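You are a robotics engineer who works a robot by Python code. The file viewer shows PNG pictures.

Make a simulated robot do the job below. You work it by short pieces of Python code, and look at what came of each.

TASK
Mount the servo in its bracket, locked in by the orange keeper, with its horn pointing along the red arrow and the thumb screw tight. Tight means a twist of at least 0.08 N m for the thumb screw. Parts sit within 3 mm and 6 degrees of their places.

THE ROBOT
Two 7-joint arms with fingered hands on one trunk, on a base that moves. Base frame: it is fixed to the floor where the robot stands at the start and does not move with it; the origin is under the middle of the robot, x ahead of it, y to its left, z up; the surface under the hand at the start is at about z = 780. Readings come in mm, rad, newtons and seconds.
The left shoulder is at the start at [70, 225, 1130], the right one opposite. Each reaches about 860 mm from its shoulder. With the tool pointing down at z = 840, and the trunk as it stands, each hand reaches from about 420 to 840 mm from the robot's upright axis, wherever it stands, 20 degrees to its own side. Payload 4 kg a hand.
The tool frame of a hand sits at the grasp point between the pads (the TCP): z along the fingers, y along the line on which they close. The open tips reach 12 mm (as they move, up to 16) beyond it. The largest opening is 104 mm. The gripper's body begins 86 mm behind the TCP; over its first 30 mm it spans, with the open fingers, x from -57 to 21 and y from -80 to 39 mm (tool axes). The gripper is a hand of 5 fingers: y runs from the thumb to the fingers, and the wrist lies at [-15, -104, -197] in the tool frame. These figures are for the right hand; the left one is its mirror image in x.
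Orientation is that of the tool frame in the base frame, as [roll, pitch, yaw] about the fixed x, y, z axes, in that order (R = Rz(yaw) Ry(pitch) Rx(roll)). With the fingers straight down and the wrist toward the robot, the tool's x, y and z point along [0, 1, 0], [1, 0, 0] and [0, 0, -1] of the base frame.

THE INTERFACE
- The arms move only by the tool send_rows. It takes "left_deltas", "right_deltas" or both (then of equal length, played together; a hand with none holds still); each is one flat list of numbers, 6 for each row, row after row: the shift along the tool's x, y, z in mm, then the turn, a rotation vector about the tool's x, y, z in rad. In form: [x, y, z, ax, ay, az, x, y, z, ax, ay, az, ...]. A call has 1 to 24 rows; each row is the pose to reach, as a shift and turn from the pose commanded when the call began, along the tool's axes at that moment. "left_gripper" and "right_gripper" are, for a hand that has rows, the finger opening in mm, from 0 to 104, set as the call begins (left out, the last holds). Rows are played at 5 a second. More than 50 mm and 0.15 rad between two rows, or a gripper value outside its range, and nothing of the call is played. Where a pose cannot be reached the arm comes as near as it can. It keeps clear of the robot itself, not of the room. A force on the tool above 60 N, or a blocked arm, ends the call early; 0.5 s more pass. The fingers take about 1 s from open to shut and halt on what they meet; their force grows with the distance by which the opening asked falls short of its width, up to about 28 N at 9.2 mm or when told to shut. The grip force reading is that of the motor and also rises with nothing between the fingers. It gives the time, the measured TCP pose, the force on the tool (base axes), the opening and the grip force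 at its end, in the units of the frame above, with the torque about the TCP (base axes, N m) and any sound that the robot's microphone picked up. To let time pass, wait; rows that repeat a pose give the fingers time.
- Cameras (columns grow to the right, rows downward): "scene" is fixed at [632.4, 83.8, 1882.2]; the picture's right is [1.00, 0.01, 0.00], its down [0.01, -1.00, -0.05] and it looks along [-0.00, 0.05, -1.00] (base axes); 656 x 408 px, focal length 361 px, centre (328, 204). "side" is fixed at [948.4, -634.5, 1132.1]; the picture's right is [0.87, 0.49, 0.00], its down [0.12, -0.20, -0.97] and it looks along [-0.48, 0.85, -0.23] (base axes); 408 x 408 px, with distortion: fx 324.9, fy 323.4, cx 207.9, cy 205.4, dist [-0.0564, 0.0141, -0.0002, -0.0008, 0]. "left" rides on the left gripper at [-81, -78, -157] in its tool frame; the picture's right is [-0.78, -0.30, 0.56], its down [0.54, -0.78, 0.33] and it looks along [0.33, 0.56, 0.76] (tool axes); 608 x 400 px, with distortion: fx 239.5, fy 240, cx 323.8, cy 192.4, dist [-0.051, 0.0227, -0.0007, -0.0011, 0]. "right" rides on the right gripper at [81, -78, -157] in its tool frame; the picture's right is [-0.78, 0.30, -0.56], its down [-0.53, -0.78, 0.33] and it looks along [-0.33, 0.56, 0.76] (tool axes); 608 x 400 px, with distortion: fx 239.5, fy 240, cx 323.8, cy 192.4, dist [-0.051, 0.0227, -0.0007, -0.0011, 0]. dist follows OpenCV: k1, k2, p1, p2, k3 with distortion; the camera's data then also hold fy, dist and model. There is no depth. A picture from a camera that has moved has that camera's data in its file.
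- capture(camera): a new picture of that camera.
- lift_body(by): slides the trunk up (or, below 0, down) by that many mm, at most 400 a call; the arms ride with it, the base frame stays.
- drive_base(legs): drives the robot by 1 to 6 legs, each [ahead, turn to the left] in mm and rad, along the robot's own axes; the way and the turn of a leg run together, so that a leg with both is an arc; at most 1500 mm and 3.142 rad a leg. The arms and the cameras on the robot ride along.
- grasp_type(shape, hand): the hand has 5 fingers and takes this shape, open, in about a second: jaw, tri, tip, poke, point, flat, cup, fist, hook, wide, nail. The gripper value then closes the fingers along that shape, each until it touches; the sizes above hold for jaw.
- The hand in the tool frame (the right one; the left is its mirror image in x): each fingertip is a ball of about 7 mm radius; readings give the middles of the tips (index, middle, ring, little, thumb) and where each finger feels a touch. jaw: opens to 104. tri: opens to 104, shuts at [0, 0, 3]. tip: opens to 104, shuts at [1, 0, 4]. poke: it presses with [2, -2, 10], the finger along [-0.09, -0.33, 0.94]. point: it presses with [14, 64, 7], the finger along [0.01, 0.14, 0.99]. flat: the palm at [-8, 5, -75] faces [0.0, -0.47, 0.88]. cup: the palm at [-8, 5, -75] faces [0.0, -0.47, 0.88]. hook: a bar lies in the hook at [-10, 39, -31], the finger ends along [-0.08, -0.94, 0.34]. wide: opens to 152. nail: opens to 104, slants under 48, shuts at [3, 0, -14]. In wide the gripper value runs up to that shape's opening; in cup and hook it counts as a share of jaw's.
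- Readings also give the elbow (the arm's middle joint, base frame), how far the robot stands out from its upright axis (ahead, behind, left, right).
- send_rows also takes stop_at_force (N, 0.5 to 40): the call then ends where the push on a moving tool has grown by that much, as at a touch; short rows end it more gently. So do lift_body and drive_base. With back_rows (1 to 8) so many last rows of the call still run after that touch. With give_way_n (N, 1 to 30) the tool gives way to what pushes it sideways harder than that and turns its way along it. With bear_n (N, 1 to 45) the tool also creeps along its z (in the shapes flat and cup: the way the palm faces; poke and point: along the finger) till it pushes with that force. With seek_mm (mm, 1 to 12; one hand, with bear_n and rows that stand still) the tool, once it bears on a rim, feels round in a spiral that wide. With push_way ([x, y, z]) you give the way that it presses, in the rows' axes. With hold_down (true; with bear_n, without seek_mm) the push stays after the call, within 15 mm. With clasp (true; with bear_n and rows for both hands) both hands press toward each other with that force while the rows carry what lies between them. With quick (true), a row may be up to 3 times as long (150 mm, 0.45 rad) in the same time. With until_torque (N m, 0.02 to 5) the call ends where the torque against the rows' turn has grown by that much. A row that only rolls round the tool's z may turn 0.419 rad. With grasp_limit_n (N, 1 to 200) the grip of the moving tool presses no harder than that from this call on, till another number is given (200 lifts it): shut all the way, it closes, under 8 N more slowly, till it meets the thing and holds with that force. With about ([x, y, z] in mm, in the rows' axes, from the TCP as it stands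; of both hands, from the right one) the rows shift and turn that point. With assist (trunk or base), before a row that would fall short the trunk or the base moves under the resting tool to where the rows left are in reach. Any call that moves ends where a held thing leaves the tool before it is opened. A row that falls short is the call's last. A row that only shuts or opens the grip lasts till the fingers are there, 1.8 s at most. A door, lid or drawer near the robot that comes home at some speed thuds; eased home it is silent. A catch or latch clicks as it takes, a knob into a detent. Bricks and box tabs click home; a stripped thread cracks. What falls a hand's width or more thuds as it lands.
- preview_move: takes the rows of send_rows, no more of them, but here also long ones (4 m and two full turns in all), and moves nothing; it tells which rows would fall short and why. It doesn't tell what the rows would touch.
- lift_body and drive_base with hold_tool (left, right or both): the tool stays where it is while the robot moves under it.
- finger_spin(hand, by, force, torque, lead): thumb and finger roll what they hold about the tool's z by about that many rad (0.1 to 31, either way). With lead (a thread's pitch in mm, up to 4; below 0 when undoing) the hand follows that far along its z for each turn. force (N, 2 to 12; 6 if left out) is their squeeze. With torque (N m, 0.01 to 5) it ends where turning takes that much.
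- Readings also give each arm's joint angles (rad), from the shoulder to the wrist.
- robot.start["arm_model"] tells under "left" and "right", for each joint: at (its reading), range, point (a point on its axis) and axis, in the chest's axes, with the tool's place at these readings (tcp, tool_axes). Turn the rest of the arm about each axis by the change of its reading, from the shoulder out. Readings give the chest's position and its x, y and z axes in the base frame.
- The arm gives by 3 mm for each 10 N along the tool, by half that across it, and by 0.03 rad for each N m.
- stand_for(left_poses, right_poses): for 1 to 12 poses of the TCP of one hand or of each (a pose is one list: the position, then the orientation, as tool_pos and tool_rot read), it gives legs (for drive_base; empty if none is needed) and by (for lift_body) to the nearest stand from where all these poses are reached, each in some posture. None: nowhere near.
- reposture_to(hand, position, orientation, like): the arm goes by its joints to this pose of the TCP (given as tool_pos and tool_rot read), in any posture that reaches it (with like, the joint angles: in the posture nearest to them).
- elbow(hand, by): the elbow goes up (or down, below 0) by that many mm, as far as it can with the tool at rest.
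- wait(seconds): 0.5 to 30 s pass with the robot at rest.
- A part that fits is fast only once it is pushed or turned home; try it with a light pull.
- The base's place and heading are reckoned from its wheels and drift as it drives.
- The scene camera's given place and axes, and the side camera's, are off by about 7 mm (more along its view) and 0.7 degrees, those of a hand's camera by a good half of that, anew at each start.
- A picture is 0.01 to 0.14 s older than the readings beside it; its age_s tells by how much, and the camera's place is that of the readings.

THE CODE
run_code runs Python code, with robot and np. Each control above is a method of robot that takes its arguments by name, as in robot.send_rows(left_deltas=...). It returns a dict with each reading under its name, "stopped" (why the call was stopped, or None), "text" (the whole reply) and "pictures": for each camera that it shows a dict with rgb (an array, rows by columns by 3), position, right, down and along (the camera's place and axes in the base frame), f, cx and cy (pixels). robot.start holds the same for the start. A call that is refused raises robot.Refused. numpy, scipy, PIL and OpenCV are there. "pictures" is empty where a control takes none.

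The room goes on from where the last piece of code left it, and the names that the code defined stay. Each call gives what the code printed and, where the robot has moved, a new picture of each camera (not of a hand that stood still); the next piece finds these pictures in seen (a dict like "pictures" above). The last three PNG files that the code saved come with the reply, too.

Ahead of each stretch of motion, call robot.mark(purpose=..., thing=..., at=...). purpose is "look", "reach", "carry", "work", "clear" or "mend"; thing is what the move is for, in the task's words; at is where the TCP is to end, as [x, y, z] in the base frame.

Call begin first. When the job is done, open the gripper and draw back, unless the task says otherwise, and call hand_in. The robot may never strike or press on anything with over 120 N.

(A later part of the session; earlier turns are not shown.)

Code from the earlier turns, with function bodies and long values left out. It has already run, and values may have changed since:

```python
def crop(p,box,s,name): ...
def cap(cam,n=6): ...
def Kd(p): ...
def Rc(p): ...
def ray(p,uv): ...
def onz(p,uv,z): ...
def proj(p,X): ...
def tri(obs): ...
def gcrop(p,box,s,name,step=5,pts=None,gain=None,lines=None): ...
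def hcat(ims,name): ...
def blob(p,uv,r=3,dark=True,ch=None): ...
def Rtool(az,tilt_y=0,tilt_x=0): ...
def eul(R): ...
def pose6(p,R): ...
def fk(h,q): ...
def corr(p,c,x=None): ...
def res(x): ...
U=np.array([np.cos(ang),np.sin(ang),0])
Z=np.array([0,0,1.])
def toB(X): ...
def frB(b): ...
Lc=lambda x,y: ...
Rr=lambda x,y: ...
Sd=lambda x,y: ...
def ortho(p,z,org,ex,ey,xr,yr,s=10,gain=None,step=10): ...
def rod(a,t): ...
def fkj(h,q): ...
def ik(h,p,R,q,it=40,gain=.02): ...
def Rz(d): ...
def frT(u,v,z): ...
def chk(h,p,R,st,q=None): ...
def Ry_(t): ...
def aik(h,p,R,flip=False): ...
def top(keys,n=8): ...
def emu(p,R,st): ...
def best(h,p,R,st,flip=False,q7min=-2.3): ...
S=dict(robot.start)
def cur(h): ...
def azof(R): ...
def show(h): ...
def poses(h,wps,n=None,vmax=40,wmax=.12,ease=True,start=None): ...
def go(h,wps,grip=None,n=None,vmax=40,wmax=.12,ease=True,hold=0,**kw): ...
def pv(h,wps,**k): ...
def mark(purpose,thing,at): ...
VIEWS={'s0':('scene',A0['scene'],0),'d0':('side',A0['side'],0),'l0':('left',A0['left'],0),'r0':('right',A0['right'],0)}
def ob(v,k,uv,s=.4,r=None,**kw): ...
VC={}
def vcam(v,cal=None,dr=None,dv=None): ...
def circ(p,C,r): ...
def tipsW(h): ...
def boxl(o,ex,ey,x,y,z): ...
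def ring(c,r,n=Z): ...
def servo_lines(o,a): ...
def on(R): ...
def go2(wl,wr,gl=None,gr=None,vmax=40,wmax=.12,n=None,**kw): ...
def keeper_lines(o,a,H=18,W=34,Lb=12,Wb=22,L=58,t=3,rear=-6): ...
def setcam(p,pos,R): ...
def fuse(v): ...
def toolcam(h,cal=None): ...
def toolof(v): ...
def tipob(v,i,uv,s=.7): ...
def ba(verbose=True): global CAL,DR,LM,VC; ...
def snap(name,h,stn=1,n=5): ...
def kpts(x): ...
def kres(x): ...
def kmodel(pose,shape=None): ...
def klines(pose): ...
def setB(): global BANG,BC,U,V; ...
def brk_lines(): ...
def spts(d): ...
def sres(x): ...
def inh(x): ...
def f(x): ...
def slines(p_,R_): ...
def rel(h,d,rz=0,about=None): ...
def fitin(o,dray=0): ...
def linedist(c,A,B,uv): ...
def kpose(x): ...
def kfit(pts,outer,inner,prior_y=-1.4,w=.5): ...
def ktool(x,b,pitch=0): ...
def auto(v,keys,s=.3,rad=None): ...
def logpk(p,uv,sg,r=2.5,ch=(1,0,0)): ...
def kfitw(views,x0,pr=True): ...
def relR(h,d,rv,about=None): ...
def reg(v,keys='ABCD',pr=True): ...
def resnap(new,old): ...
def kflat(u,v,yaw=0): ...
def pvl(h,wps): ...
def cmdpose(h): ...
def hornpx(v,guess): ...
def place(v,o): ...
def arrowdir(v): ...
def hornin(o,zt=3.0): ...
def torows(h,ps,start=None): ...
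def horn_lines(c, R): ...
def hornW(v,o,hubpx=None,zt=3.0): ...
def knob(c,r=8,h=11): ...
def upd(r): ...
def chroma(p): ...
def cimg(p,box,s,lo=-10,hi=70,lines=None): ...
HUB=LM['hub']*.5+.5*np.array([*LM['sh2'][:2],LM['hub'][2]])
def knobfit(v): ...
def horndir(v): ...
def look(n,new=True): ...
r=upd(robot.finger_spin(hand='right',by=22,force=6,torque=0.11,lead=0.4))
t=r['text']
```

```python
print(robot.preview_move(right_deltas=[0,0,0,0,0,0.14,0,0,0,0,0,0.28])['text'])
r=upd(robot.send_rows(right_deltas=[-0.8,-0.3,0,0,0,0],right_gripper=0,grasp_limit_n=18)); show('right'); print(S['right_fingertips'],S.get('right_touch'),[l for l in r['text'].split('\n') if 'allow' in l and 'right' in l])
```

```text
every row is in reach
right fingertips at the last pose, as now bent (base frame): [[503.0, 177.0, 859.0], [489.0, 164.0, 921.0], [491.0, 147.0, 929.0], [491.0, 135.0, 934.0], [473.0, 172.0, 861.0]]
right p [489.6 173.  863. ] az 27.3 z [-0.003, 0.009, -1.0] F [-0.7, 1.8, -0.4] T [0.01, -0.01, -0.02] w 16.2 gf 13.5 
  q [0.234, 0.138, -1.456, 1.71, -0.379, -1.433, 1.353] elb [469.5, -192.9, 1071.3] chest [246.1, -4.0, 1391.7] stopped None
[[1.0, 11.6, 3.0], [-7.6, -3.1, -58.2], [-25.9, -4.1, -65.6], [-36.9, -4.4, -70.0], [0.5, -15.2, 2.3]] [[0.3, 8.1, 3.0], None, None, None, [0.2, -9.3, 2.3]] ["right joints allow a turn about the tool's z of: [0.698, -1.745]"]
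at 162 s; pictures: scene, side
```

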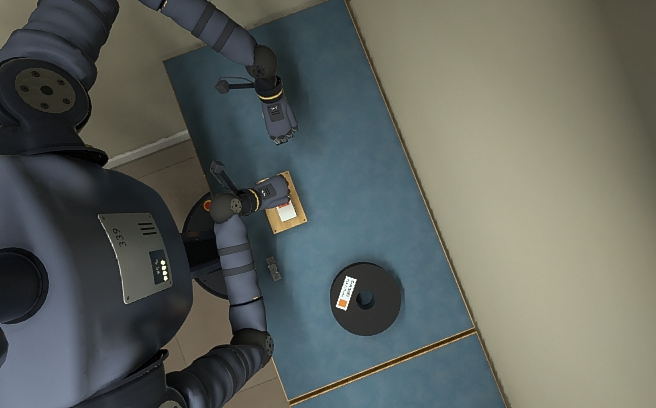

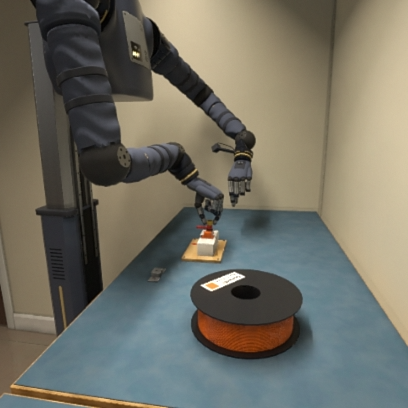

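```python
rows=[v for i in range(1,13) for v in (0,0,0,0,0,0.035*i)]
r=upd(robot.send_rows(right_deltas=rows,until_torque=0.13)); show('right'); print(S['right_fingertips'],S.get('right_touch'))
Ts=[S['right_torque']]
for i in range(4):
    upd(robot.wait(seconds=0.5)); Ts.append(S['right_torque'])
print(np.array(Ts),np.mean(Ts,0),S['right_gripper_force'],S['right_fingertips'])
snap('l30','left',n=8); reg('l30','AD',pr=False); print(horndir('l30'),horndir('l29'),horndir('l20'))
```

```text
right p [491.8 175.8 864.6] az 3.4 z [-0.003, 0.016, -1.0] F [4.4, 10.0, -1.6] T [-0.01, 0.01, 0.0] w 6.1 gf 0.1 
  q [0.138, -0.009, -1.36, 1.593, -0.513, -1.642, 1.597] elb [424.9, -157.1, 1059.7] chest [246.9, -2.6, 1389.1] stopped None
[[1.9, 6.6, 3.4], [-7.6, -1.8, -59.1], [-24.4, -4.7, -66.4], [-37.3, -4.7, -71.4], [8.0, -0.4, -1.5]] None
[[-0.01  0.01  0.  ]
 [-0.01  0.01 -0.02]
 [ 0.    0.    0.02]
 [-0.01  0.01 -0.01]
 [ 0.01 -0.04  0.02]] [-0. -0.  0.] 17.6 [[0.5, 7.2, 2.9], [-7.6, -2.5, -57.1], [-24.6, -5.4, -64.7], [-35.8, -7.0, -69.4], [9.7, 3.7, -0.9]]
[[32.2, -8.1], [25.6, -10.3], [19.7, 9.8]] [[32.3, -8.1], [25.7, -10.2], [18.8, -14.1]] [[31.9, 1.6], [24.8, 1.6], [18.0, 4.0]]
at 168 s; pictures: scene, right, side
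```

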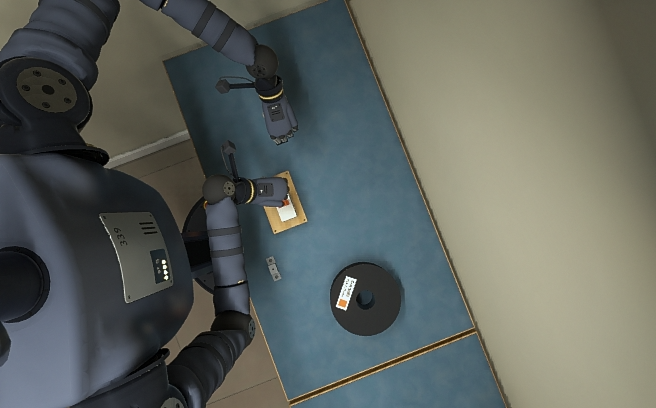

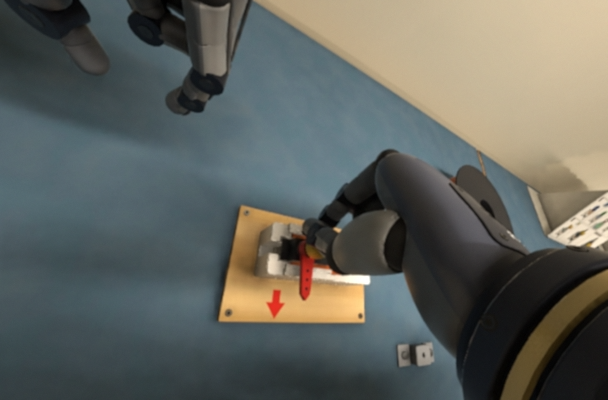

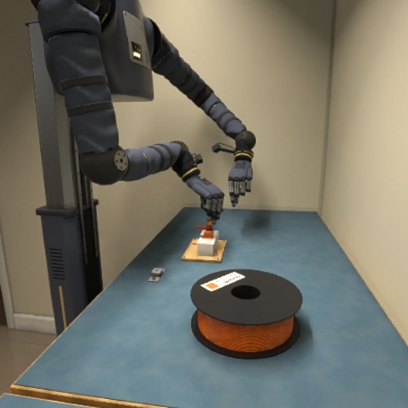

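```python
print(r['text'][r['text'].find('right_tool_pos'):]); show('right'); print(S.get('right_touch'),S.get('right_mean force'))
snap('r30','right',n=8); snap('d30','side',n=10); reg('r30','ABD')
tp,tR=toolof('r30'); print('hub in tool',tR.T@(HUB-tp),'cmd',toB(cmdpose('right')[0]),horndir('r30'))
Lk=[ring(HUB+14.8*Z,8.5),ring(HUB,8.5)]
gcrop(VC['r30'],(255,200,375,310),11,'a.png',gain=.7,lines=[proj(VC['r30'],L) for L in Lk])
hcat([gcrop(VC['l30'],(310,80,380,140),13,None,gain=.6,lines=[proj(VC['l30'],L) for L in Lk]),gcrop(VC['d30'],(194,205,222,236),20,None,gain=.8)],'b.png')
```

```text
right_tool_pos: [491.8, 175.8, 864.6]
right_tool_rot: [-3.14, -0.016, 1.63]
right_contact_force: [4.4, 10.0, -1.6]
right_torque: [-0.01, 0.01, 0.0]
right_gripper_width: 6.1
right_gripper_force: 0.1
right_shape: tip
right_fingertips: [[1.9, 6.6, 3.4], [-7.6, -1.8, -59.1], [-24.4, -4.7, -66.4], [-37.3, -4.7, -71.4], [8.0, -0.4, -1.5]]
right_joint angles: [0.138, -0.009, -1.36, 1.593, -0.513, -1.642, 1.597]
right_elbow: [424.9, -157.1, 1059.7]
right joints allow a turn about the tool's z of: [0.175, -2.094]
trunk travel left (down, up): [-886.0, 54.0]
robot x, y, heading: [248.5, -2.1, 0.325]
stands out: [421.0, 270.0, 582.0, 308.0]
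chest position: [246.9, -2.6, 1389.1]
chest axes: [[0.9464, 0.3229, -0.0012], [-0.3229, 0.9464, -0.0015], [0.0007, 0.0018, 1.0]]
right p [492.7 173.8 865.8] az 3.3 z [0.002, 0.015, -1.0] F [4.4, 7.7, 0.2] T [0.01, -0.04, 0.02] w 2.7 gf 17.6 
  q [0.138, -0.007, -1.36, 1.595, -0.515, -1.648, 1.595] elb [423.0, -159.8, 1066.4] chest [246.3, -3.0, 1388.9] stopped None
None [4.92, 6.75, 0.59]
r30 reg [-0.78 -0.01 -0.29] [-0.03 -0.05  0.03] [-0.11 -0.16 -0.09  0.1   0.09  0.11] tool B [ 12.05  32.76 866.07] az -17.8
hub in tool [-2.09 -3.45 15.78] cmd [  9.07  31.   862.94] [[33.4, 3.1], [26.4, 3.9], [19.3, 6.0]]
at 168 s; pictures: scene, side, a.png, b.png
```

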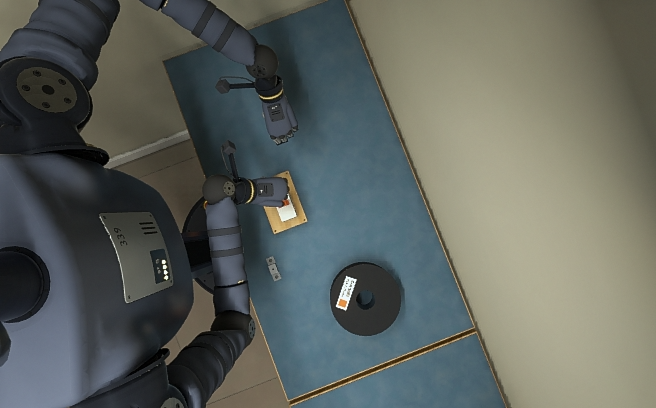

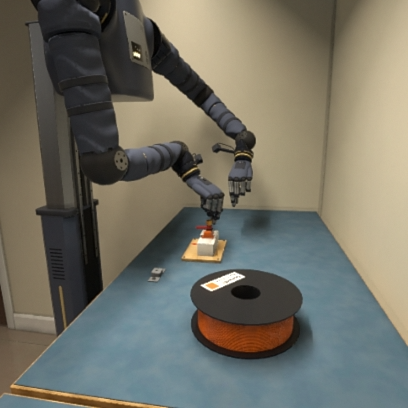

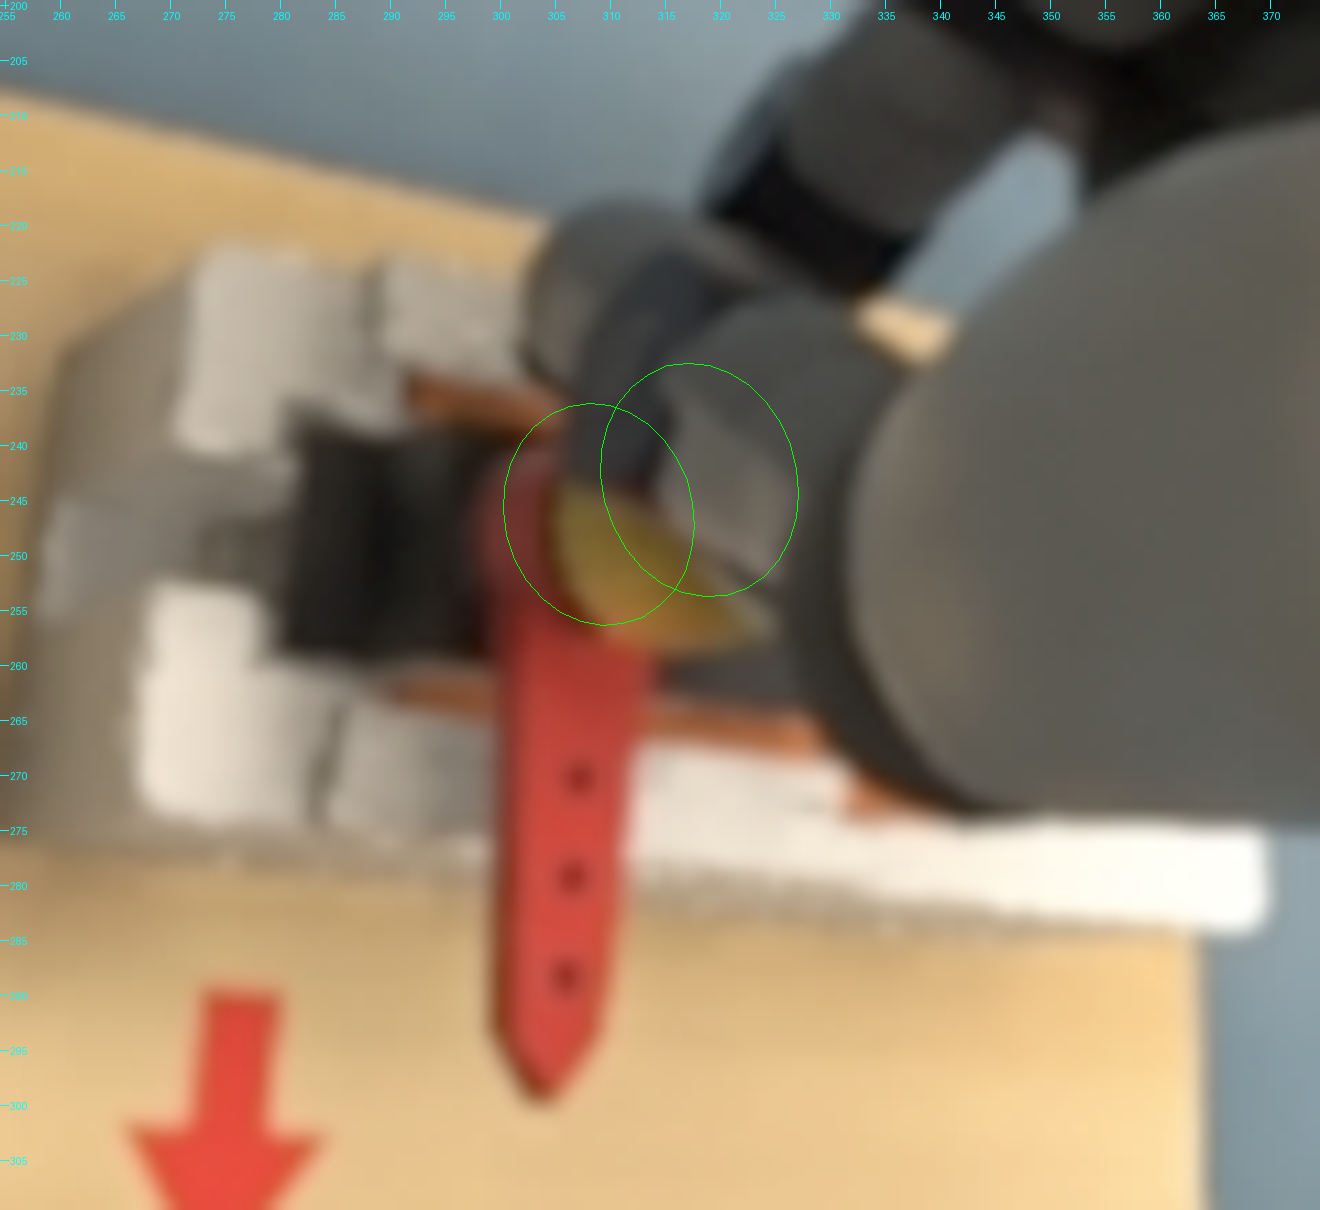

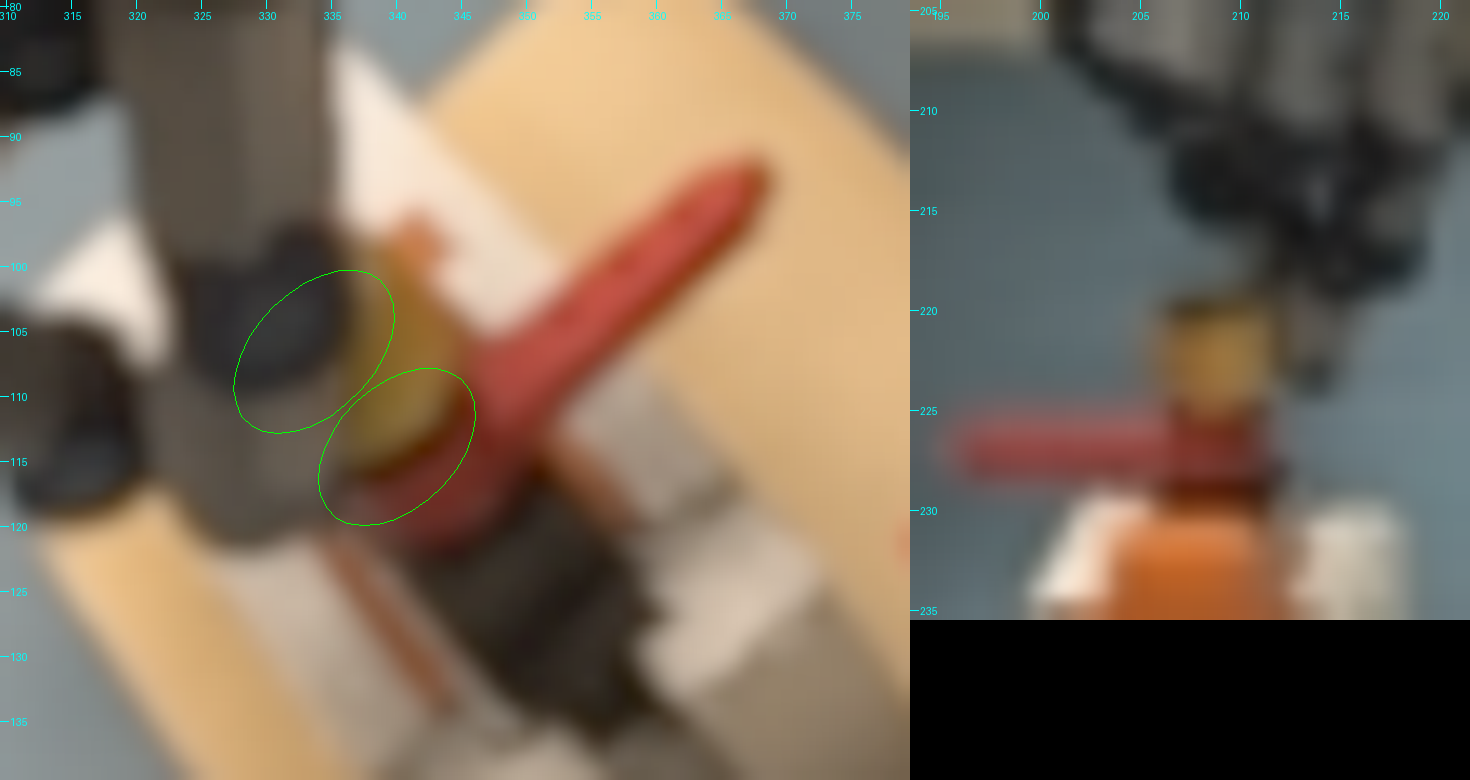

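```python
mark('mend','thumb screw',HUB+[0,0,34])
c0=cmdpose('right'); p0,R0_=cur('right'); a=frB([13.5,34,866.5]); R1=Rtool(4)
ps=[(a,R1),(a+[0,0,6],R1),(a+[0,0,14],R1),(frB([11,33,886]),Rtool(10))]
r=upd(robot.send_rows(right_deltas=torows('right',ps,c0))); show('right')
upd(robot.grasp_type(shape='tri',hand='right')); print(S['right_fingertips'])
snap('r31','right',n=8); snap('l31','left',n=8); snap('d31','side',n=10); reg('r31','ABD'); reg('l31','AD',pr=False)
print(horndir('r31'),knobfit('r31'))
gcrop(VC['r31'],(245,205,365,305),11,'a.png',gain=.7,lines=[proj(VC['r31'],L) for L in Lk])
hcat([gcrop(VC['l31'],(310,80,380,140),13,None,gain=.6,lines=[proj(VC['l31'],L) for L in Lk]),gcrop(VC['d31'],(194,205,222,236),20,None,gain=.8)],'b.png')
```

```text
right p [494.7 175.4 874.1] az 3.9 z [-0.002, -0.001, -1.0] F [1.7, -0.6, 4.1] T [-0.01, -0.02, 0.07] w 2.7 gf 17.9 
  q [0.147, -0.021, -1.351, 1.6, -0.506, -1.67, 1.559] elb [426.8, -157.4, 1065.3] chest [245.9, -6.3, 1390.3] stopped stopped in row 3 (right hand): the held thing left the tool; the commanded pose is now the measured one
[[7.8, 55.5, 2.7], [-9.0, 50.9, 3.8], [-25.2, -6.9, -57.1], [-36.5, -8.2, -64.3], [0.0, -55.2, 3.0]]
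r31 reg [-0.3  -0.48  0.22] [0.02 0.   0.05] [-0.16 -0.21  0.1   0.12  0.04  0.05] tool B [ 12.84  33.75 870.93] az -17.07
[[32.2, -0.3], [24.6, 0.3], [17.4, 0.2]] (np.float64(323.29583333333335), np.float64(12.946954837103526))
at 170 s; pictures: scene, right, side, a.png, b.png
```

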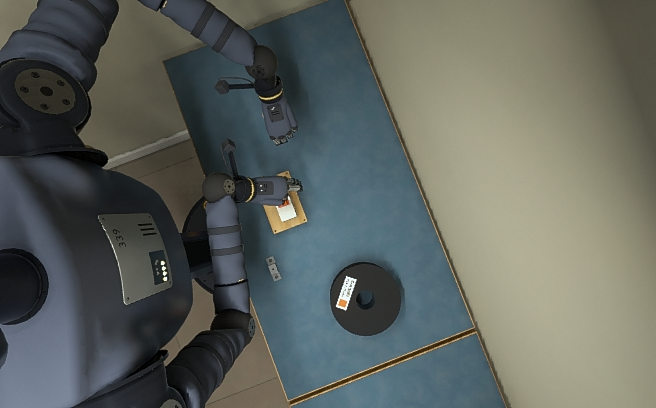

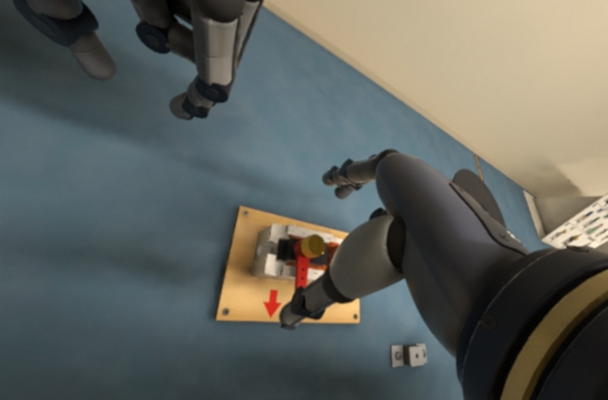

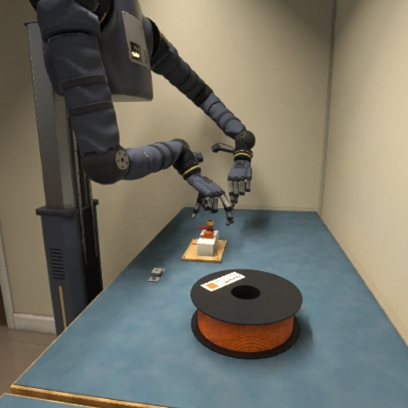

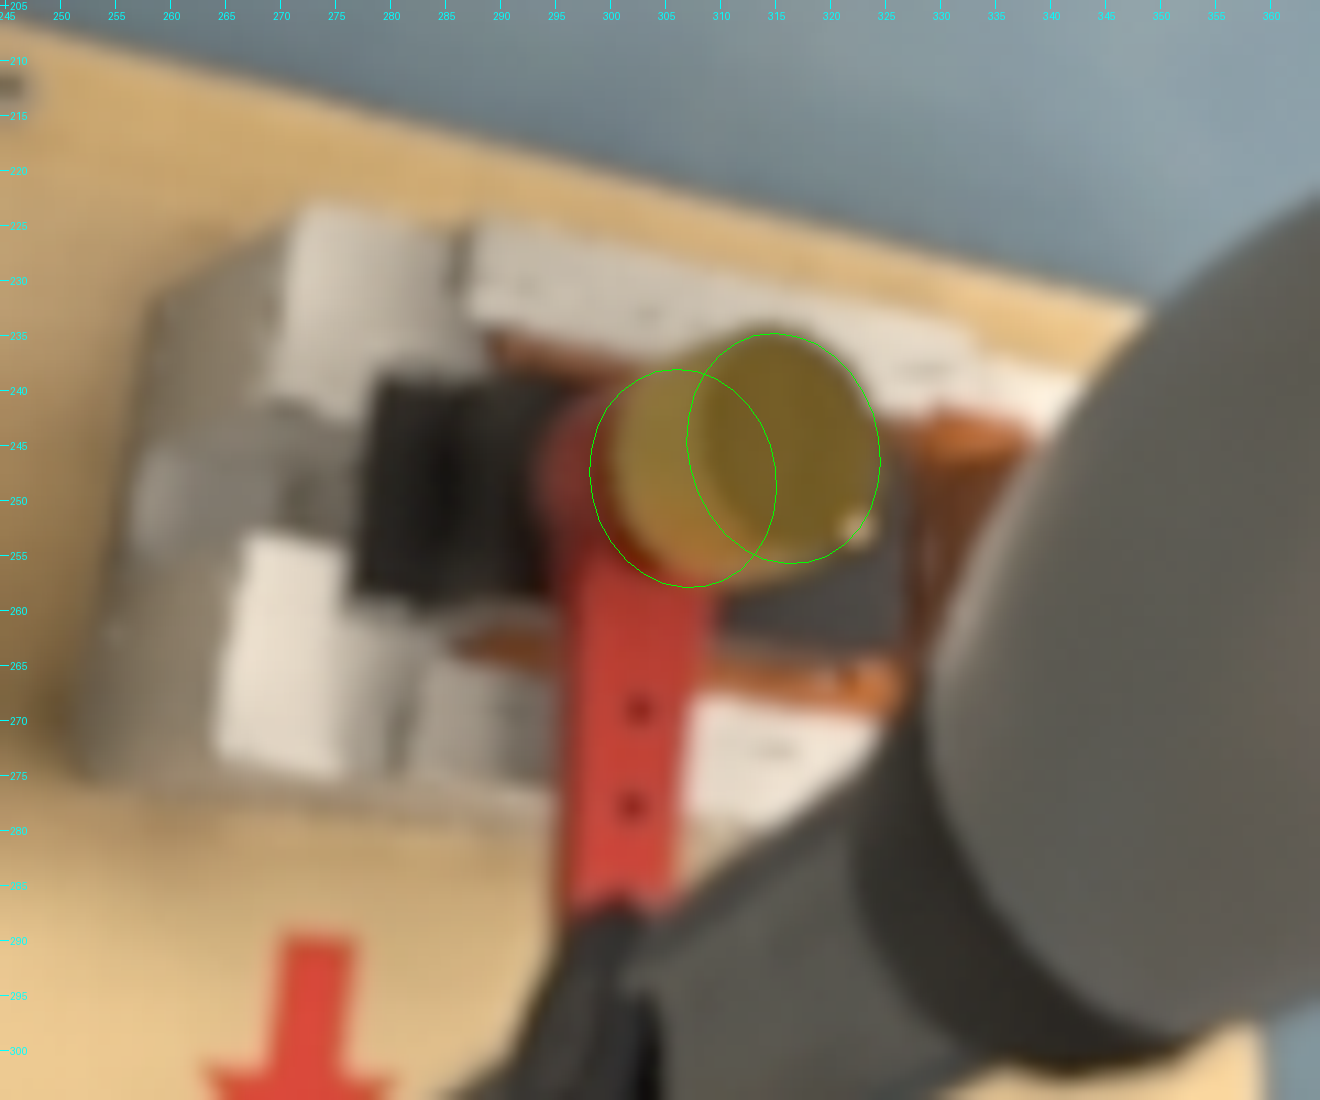

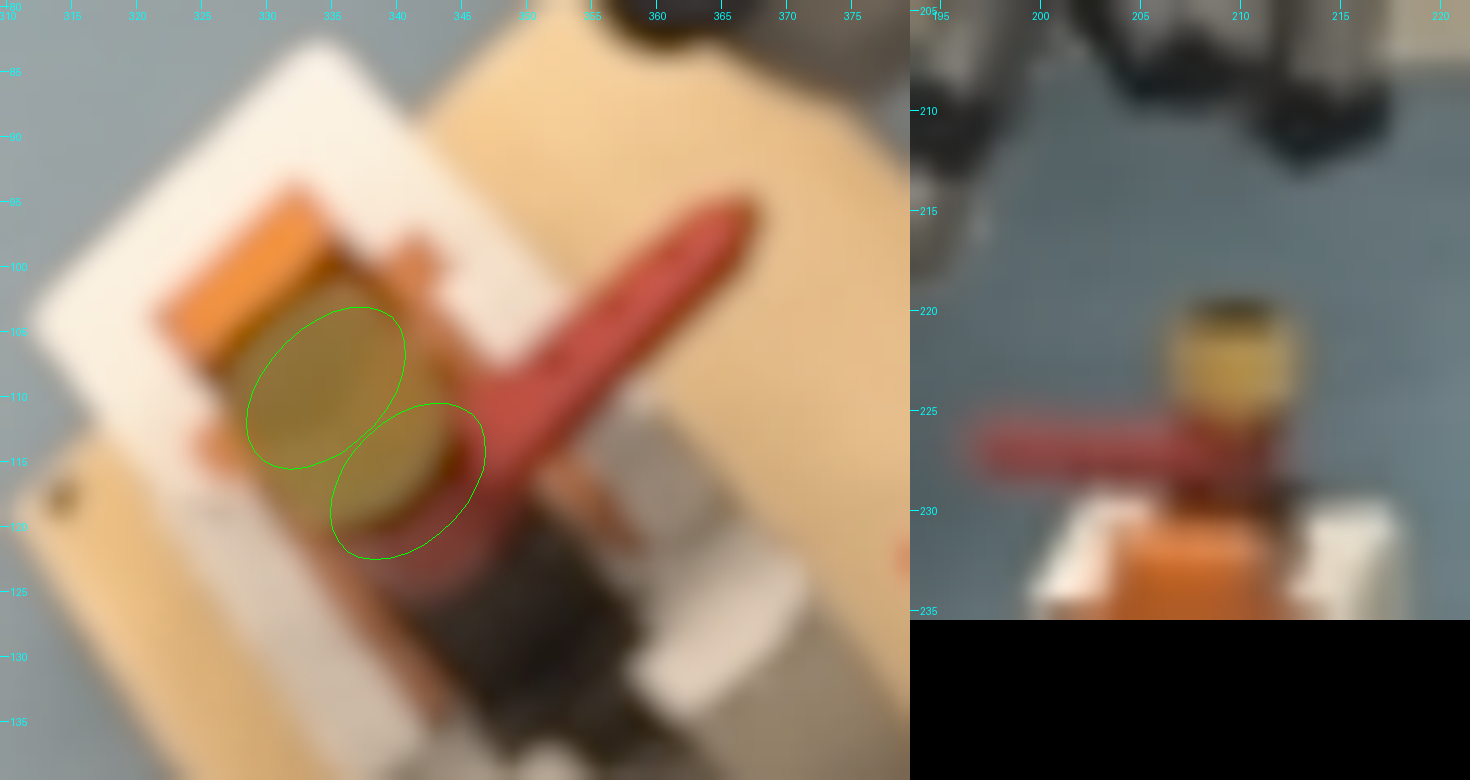

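```python
r=robot.wait(seconds=0.5)
print(r['text'])
```

```text
time_s: 171.0
left_tool_pos: [496.5, 325.6, 894.7]
left_tool_rot: [3.14, 0.001, 0.263]
left_contact_force: [-0.1, 0.0, 0.3]
left_mean force: [0.07, 0.17, 0.11]
left_torque: [0.02, -0.02, 0.01]
left_gripper_width: 26.1
left_gripper_force: 0.1
left_shape: tip
left_fingertips: [[-0.5, 21.0, 4.0], [8.8, -3.6, -46.6], [25.5, -7.4, -54.7], [36.1, -7.9, -62.7], [0.0, -22.1, 3.2]]
left_joint angles: [0.684, 1.105, -1.443, 1.777, 1.751, -0.7, -1.335]
left_elbow: [247.1, 532.1, 1264.2]
right_tool_pos: [493.0, 175.5, 871.3]
right_tool_rot: [-3.135, 0.005, 1.642]
right_contact_force: [0.6, 0.0, 0.1]
right_mean force: [-0.11, -0.2, 0.02]
right_torque: [0.03, -0.01, 0.0]
right_gripper_width: 104.1
right_gripper_force: 0.0
right_shape: tri
right_fingertips: [[9.0, 59.6, 3.2], [-8.9, 58.8, 4.5], [-24.5, -6.9, -55.3], [-36.1, -7.5, -61.8], [0.9, -60.1, 1.3]]
right_joint angles: [0.147, -0.021, -1.353, 1.595, -0.504, -1.667, 1.562]
right_elbow: [426.8, -151.7, 1067.2]
trunk travel left (down, up): [-885.0, 55.0]
robot x, y, heading: [248.4, -2.1, 0.325]
stands out: [420.0, 270.0, 581.0, 308.0]
chest position: [245.9, -6.1, 1390.2]
chest axes: [[0.9464, 0.3229, 0.0001], [-0.3229, 0.9464, 0.0], [-0.0001, 0.0, 1.0]]
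at 171 s; pictures: scene, right, side
```

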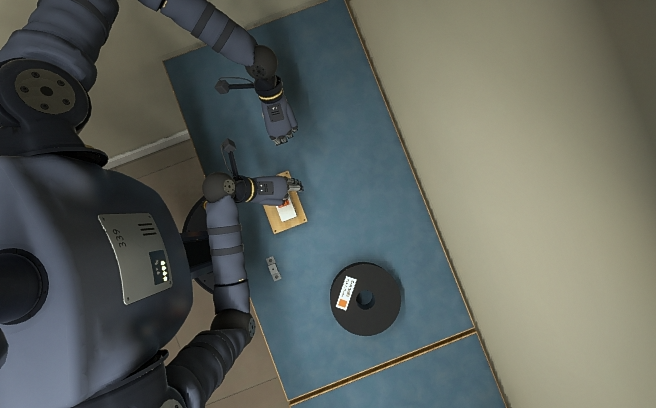

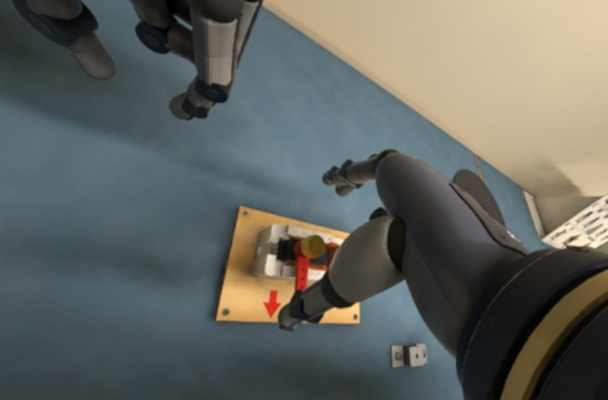

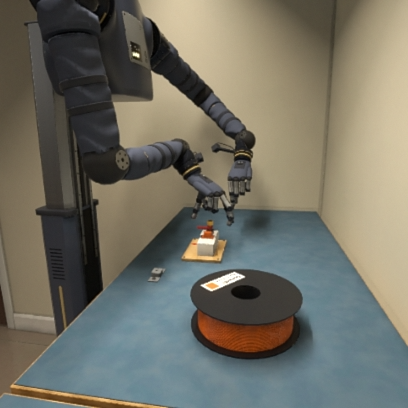

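```python
upd(r)
look(32)
p,R=cur('right'); print('reading',p,toB(p),'reg',toolof('r32')[0],toB(toolof('r32')[0]))
print(cmdpose('right')[0])
```

```text
r32 reg [-0.31 -0.41  0.38] [ 0.03 -0.    0.05] [-0.17 -0.2   0.14  0.16] tool B [ 13.16  33.76 870.78] az -17.07
hub in tool [-2.99 -4.12 20.57] head edge, top over hub (np.float64(323.3333333333333), np.float64(12.871670627986889)) horn [[31.2, 0.6], [24.5, 0.4], [17.5, 0.4]]
reading [493.  175.5 871.3] [ 13.18  32.78 871.3 ] reg [492.63 176.41 870.78] [ 13.16  33.76 870.78]
[492.86 175.95 870.18]
at 171 s; pictures: scene, side, a.png, b.png
```

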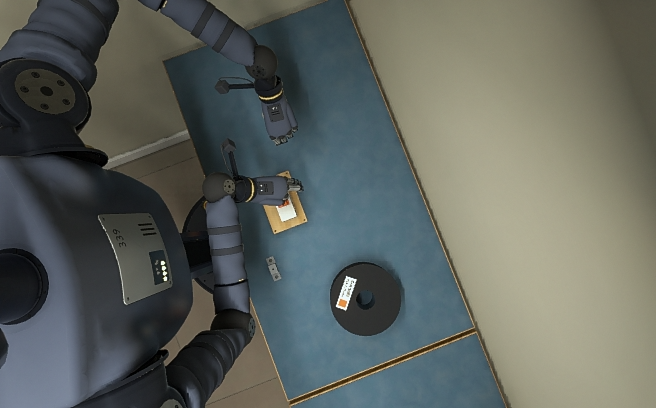

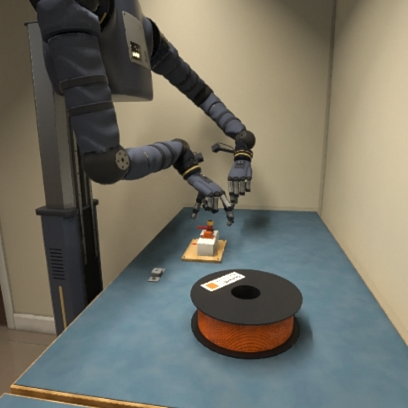

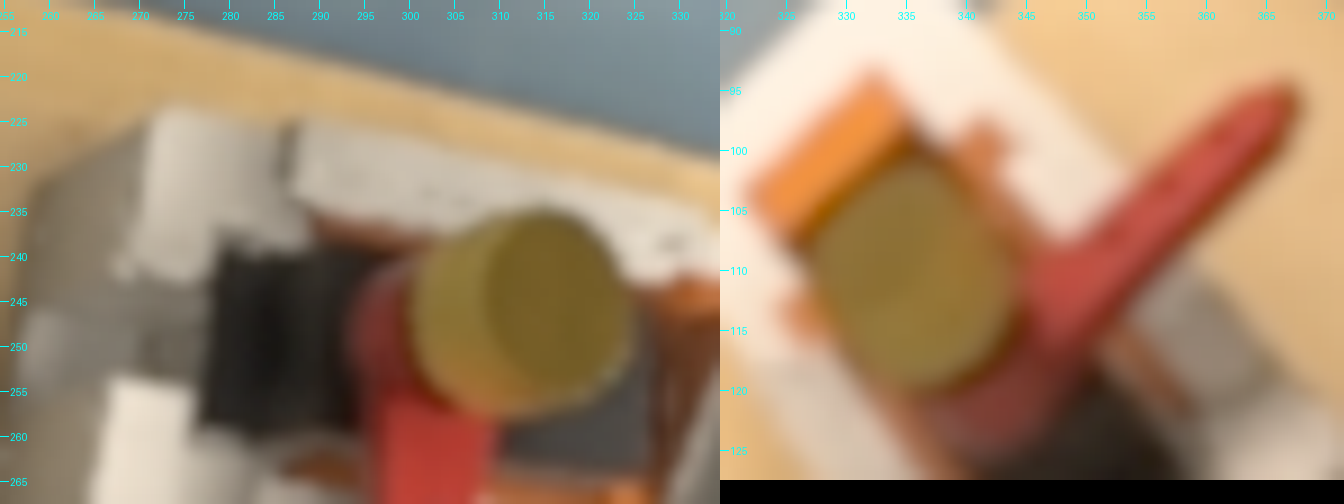

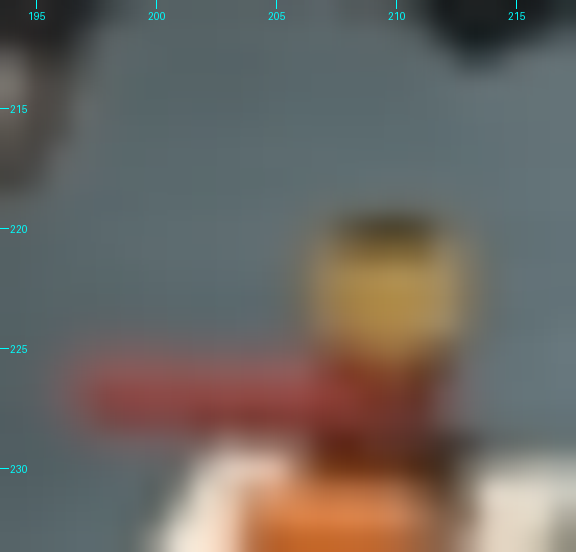

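```python
R1=Rtool(48); p1=np.array([HUB[0],HUB[1],862.5])-R1@np.array([0,1.4,0])
pc=cmdpose('right')[0]; 
st=(np.array([492.75,176.2,870.5]),cur('right')[1])
mid=(np.r_[p1[:2],868.5],Rtool(34))
ps=poses('right',[mid,(p1,R1)],n=8,start=st)
rows=torows('right',ps,start=st)
print(robot.preview_move(right_deltas=rows)['text'][:400])
robot.mark(purpose='reach',thing='thumb screw',at=[float(v) for v in p1])
r=upd(robot.send_rows(right_deltas=rows,right_gripper=36)); show('right'); print(S['right_fingertips'],S.get('right_touch'))
snap('r33','right',n=8); reg('r33','AB'); print('hub in tool',toolof('r33')[1].T@(HUB-toolof('r33')[0]))
```

```text
every row is in reach
right fingertips at the last pose, as now bent (base frame): [[521.0, 222.0, 859.0], [534.0, 210.0, 858.0], [502.0, 150.0, 917.0], [509.0, 142.0, 924.0], [447.0, 128.0, 861.0]]
right p [487.3 172.5 862.9] az 47.7 z [0.004, -0.0, -1.0] F [0.3, -1.1, 0.1] T [-0.01, 0.02, 0.0] w 35.7 gf 0.0 
  q [0.337, 0.237, -1.525, 1.778, -0.227, -1.239, 1.115] elb [507.8, -212.4, 1082.8] chest [245.6, -5.9, 1389.5] stopped None
[[8.1, 25.1, 3.3], [-8.9, 25.1, 4.0], [-24.7, -7.2, -56.4], [-36.4, -8.2, -61.9], [-0.2, -26.7, 2.8]] None
r33 reg [ 0.31  0.15 -0.2 ] [-0.    0.03 -0.01] [-0.05  0.11  0.12 -0.11] tool B [  6.43  31.56 863.05] az 26.6
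hub in tool [-0.3   1.78 12.81]
at 173 s; pictures: scene, right, side
```

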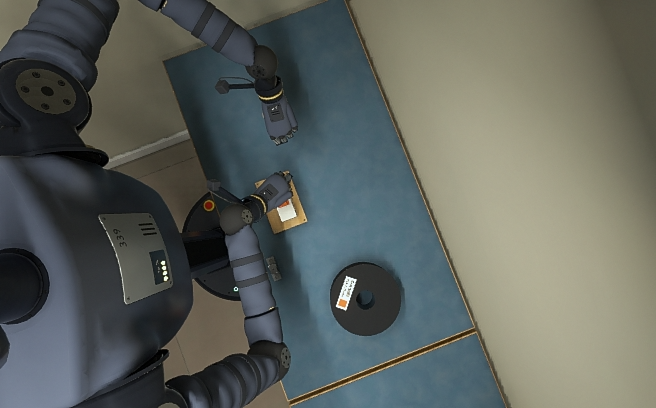

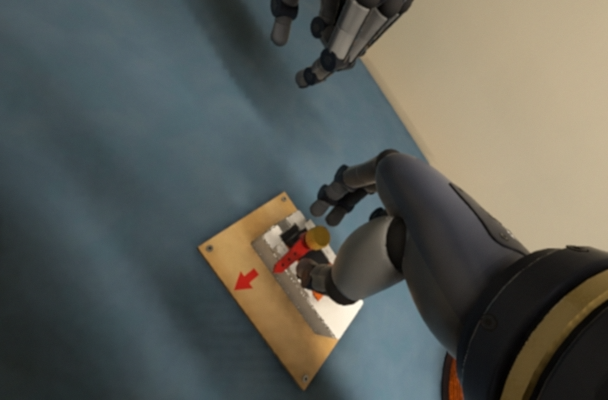

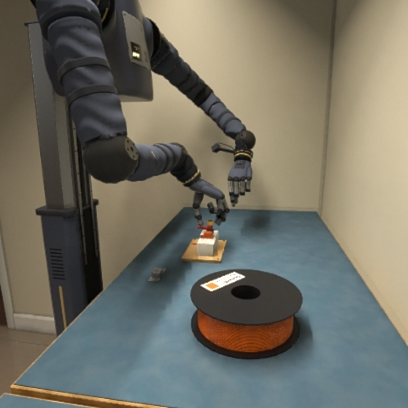

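```python
robot.mark(purpose='work',thing='thumb screw',at=[float(v) for v in p1])
r=upd(robot.send_rows(right_deltas=[0,0.8,0.5,0,0,0]*4,right_gripper=0,grasp_limit_n=16)); show('right'); print(S['right_fingertips'],S.get('right_touch'),S.get('right_mean force'))
snap('r34','right',n=8); reg('r34','AB'); print('hub in tool',toolof('r34')[1].T@(HUB-toolof('r34')[0]))
gcrop(VC['r34'],(260,190,360,290),8,'a.png',gain=.8)
```

```text
right p [489.4 172.6 861.5] az 47.6 z [0.003, -0.002, -1.0] F [-0.1, 0.0, 1.1] T [-0.01, -0.02, 0.02] w 9.9 gf 11.2 
  q [0.337, 0.234, -1.522, 1.772, -0.227, -1.236, 1.117] elb [505.6, -216.0, 1082.7] chest [245.6, -5.7, 1389.5] stopped None
[[9.0, 10.2, 4.4], [-9.3, 10.9, 3.9], [-25.2, -7.3, -61.6], [-36.4, -6.6, -67.9], [-0.4, -14.2, 3.6]] [[5.2, 7.6, 4.3], [-5.6, 7.0, 4.2], None, None, [-0.4, -8.4, 3.4]] [-0.28, 0.13, -0.08]
r34 reg [-0.24 -0.1  -0.1 ] [ 0.01 -0.02  0.01] [-0.04 -0.01 -0.   -0.01] tool B [  7.63  32.32 861.64] az 26.5
hub in tool [-0.46  0.4  11.39]
at 175 s; pictures: scene, right, side, a.png
```

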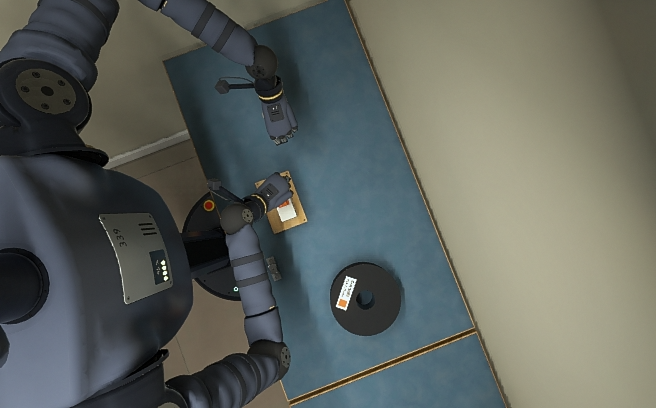

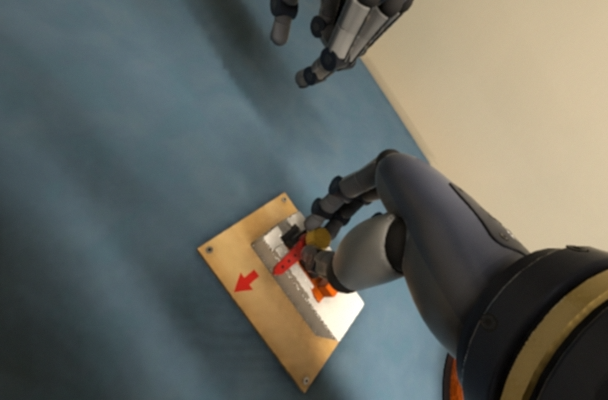

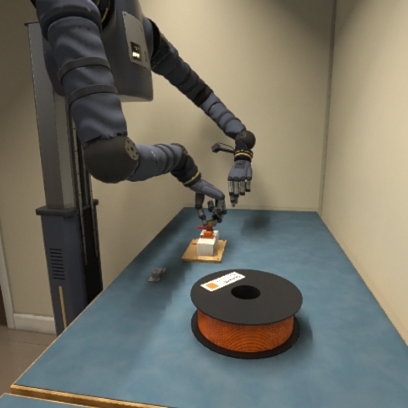

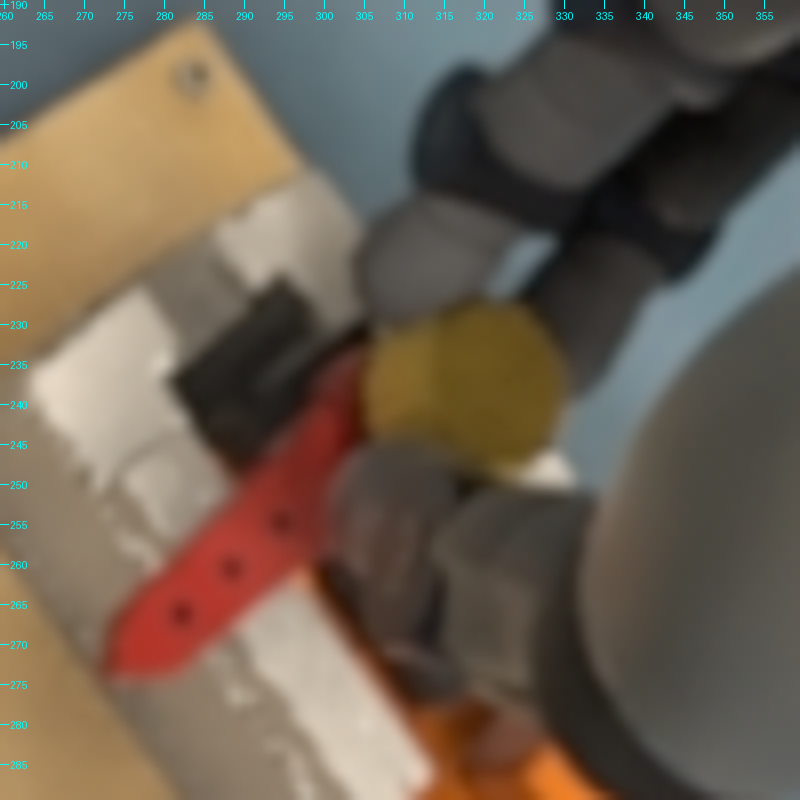

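```python
def tq(n=4):
    T=[];F=[]
    for i in range(n):
        r=upd(robot.wait(seconds=0.5)); T.append(S['right_torque']); F.append(S['right_mean force'])
    print('T',np.array(T)[:,2].tolist(),'mean',np.mean(T,0).round(3).tolist(),'F',np.mean(F,0).round(2).tolist()); return np.mean(T,0)
rows=[]
for i in range(1,11): rows+=[0,0,0,0,0,0.02*i]
r=upd(robot.send_rows(right_deltas=rows,about=[-0.3,0.3,0],until_torque=0.11)); show('right'); print(S['right_fingertips'],S.get('right_touch'))
tq(3)
snap('r35','right',n=8); reg('r35','AB'); print('hub in tool',toolof('r35')[1].T@(HUB-toolof('r35')[0]),horndir('r35'))
gcrop(VC['r35'],(260,190,360,290),8,'a.png',gain=.8)
```

```text
right p [489.3 172.2 861.7] az 36.7 z [0.007, 0.002, -1.0] F [-0.2, 2.3, 0.6] T [0.03, -0.02, 0.1] w 9.0 gf 15.9 
  q [0.264, 0.183, -1.477, 1.744, -0.332, -1.342, 1.236] elb [481.6, -204.8, 1074.3] chest [245.6, -5.7, 1389.5] stopped None
[[9.8, 8.3, 4.3], [-10.4, 11.4, 4.5], [-25.3, -5.5, -65.6], [-37.3, -5.1, -70.8], [-1.5, -12.6, 2.0]] [[6.0, 7.5, 3.7], [-6.9, 8.4, 3.8], None, None, [-1.1, -8.2, 2.8]]
T [0.1, 0.08, 0.09] mean [-0.003, -0.013, 0.09] F [-0.09, 1.48, 0.39]
r35 reg [-0.44  0.28 -0.38] [-0.02 -0.05 -0.01] [-0.06  0.09 -0.   -0.06] tool B [  7.57  32.08 861.94] az 15.49
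hub in tool [-0.18  0.55 11.69] [[31.8, 0.5], [24.9, 0.7], [17.7, 0.9]]
at 180 s; pictures: scene, right, side, a.png
```

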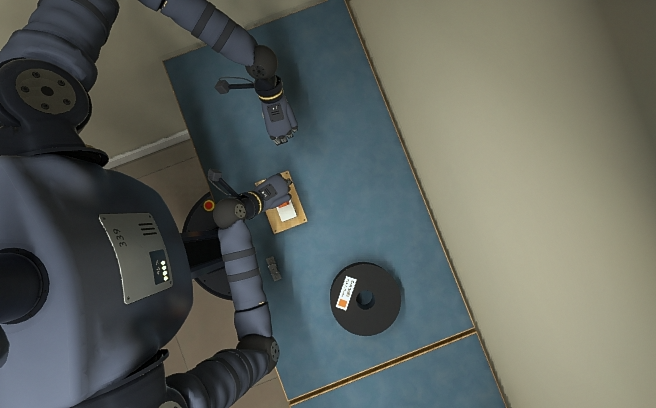

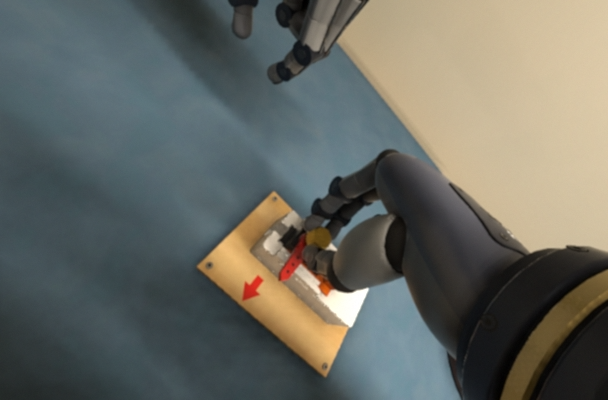

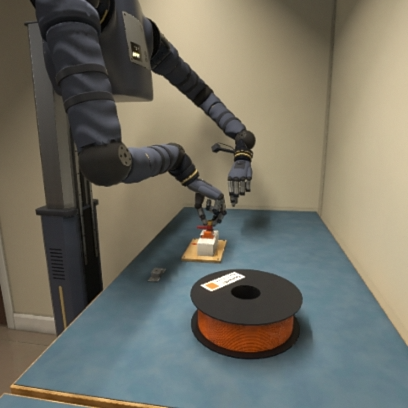

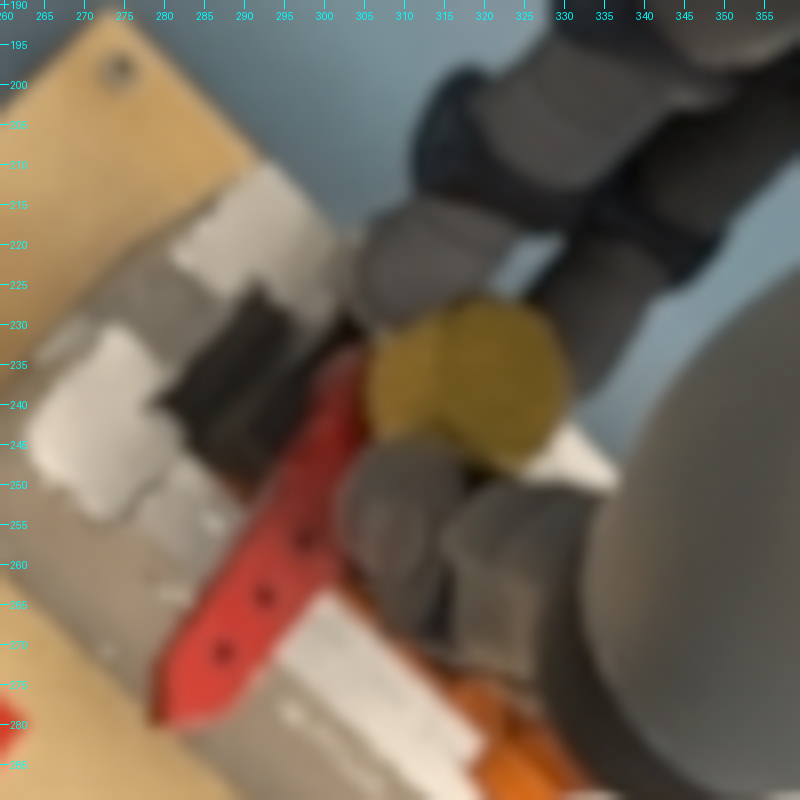

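```python
rows=[]
for i in range(1,9): rows+=[0,0,0,0,0,0.02*i]
r=upd(robot.send_rows(right_deltas=rows,about=[-0.2,0.4,0],until_torque=0.05)); show('right'); print(S['right_fingertips'],S.get('right_touch'))
tq(3)
snap('r36','right',n=8); reg('r36','AB'); print('hub in tool',toolof('r36')[1].T@(HUB-toolof('r36')[0]),horndir('r36'))
gcrop(VC['r36'],(260,190,360,290),8,'a.png',gain=.8)
```

```text
right p [490.5 172.7 862.5] az 27.6 z [0.008, 0.005, -1.0] F [0.1, -0.3, 1.3] T [0.01, 0.02, 0.12] w 8.7 gf 16.1 
  q [0.227, 0.134, -1.457, 1.705, -0.394, -1.433, 1.346] elb [463.6, -192.9, 1070.6] chest [244.7, -4.3, 1390.5] stopped None
[[7.9, 10.0, 4.1], [-10.4, 11.4, 4.5], [-25.3, -5.5, -65.6], [-37.3, -5.1, -70.8], [-0.7, -12.6, 2.1]] [[5.2, 6.9, 4.4], [-5.9, 7.7, 3.3], None, None, [-1.1, -7.9, 2.5]]
T [0.16, 0.15, 0.14] mean [0.007, 0.017, 0.15] F [-0.16, -0.19, -0.08]
r36 reg [-0.71  0.2  -0.54] [-0.03 -0.06  0.02] [-0.16  0.05  0.07 -0.03] tool B [  7.46  32.55 861.93] az 6.31
hub in tool [-0.6   0.6  11.69] [[31.7, 0.1], [24.8, 0.1], [17.7, 0.1]]
at 183 s; pictures: scene, right, side, a.png
```

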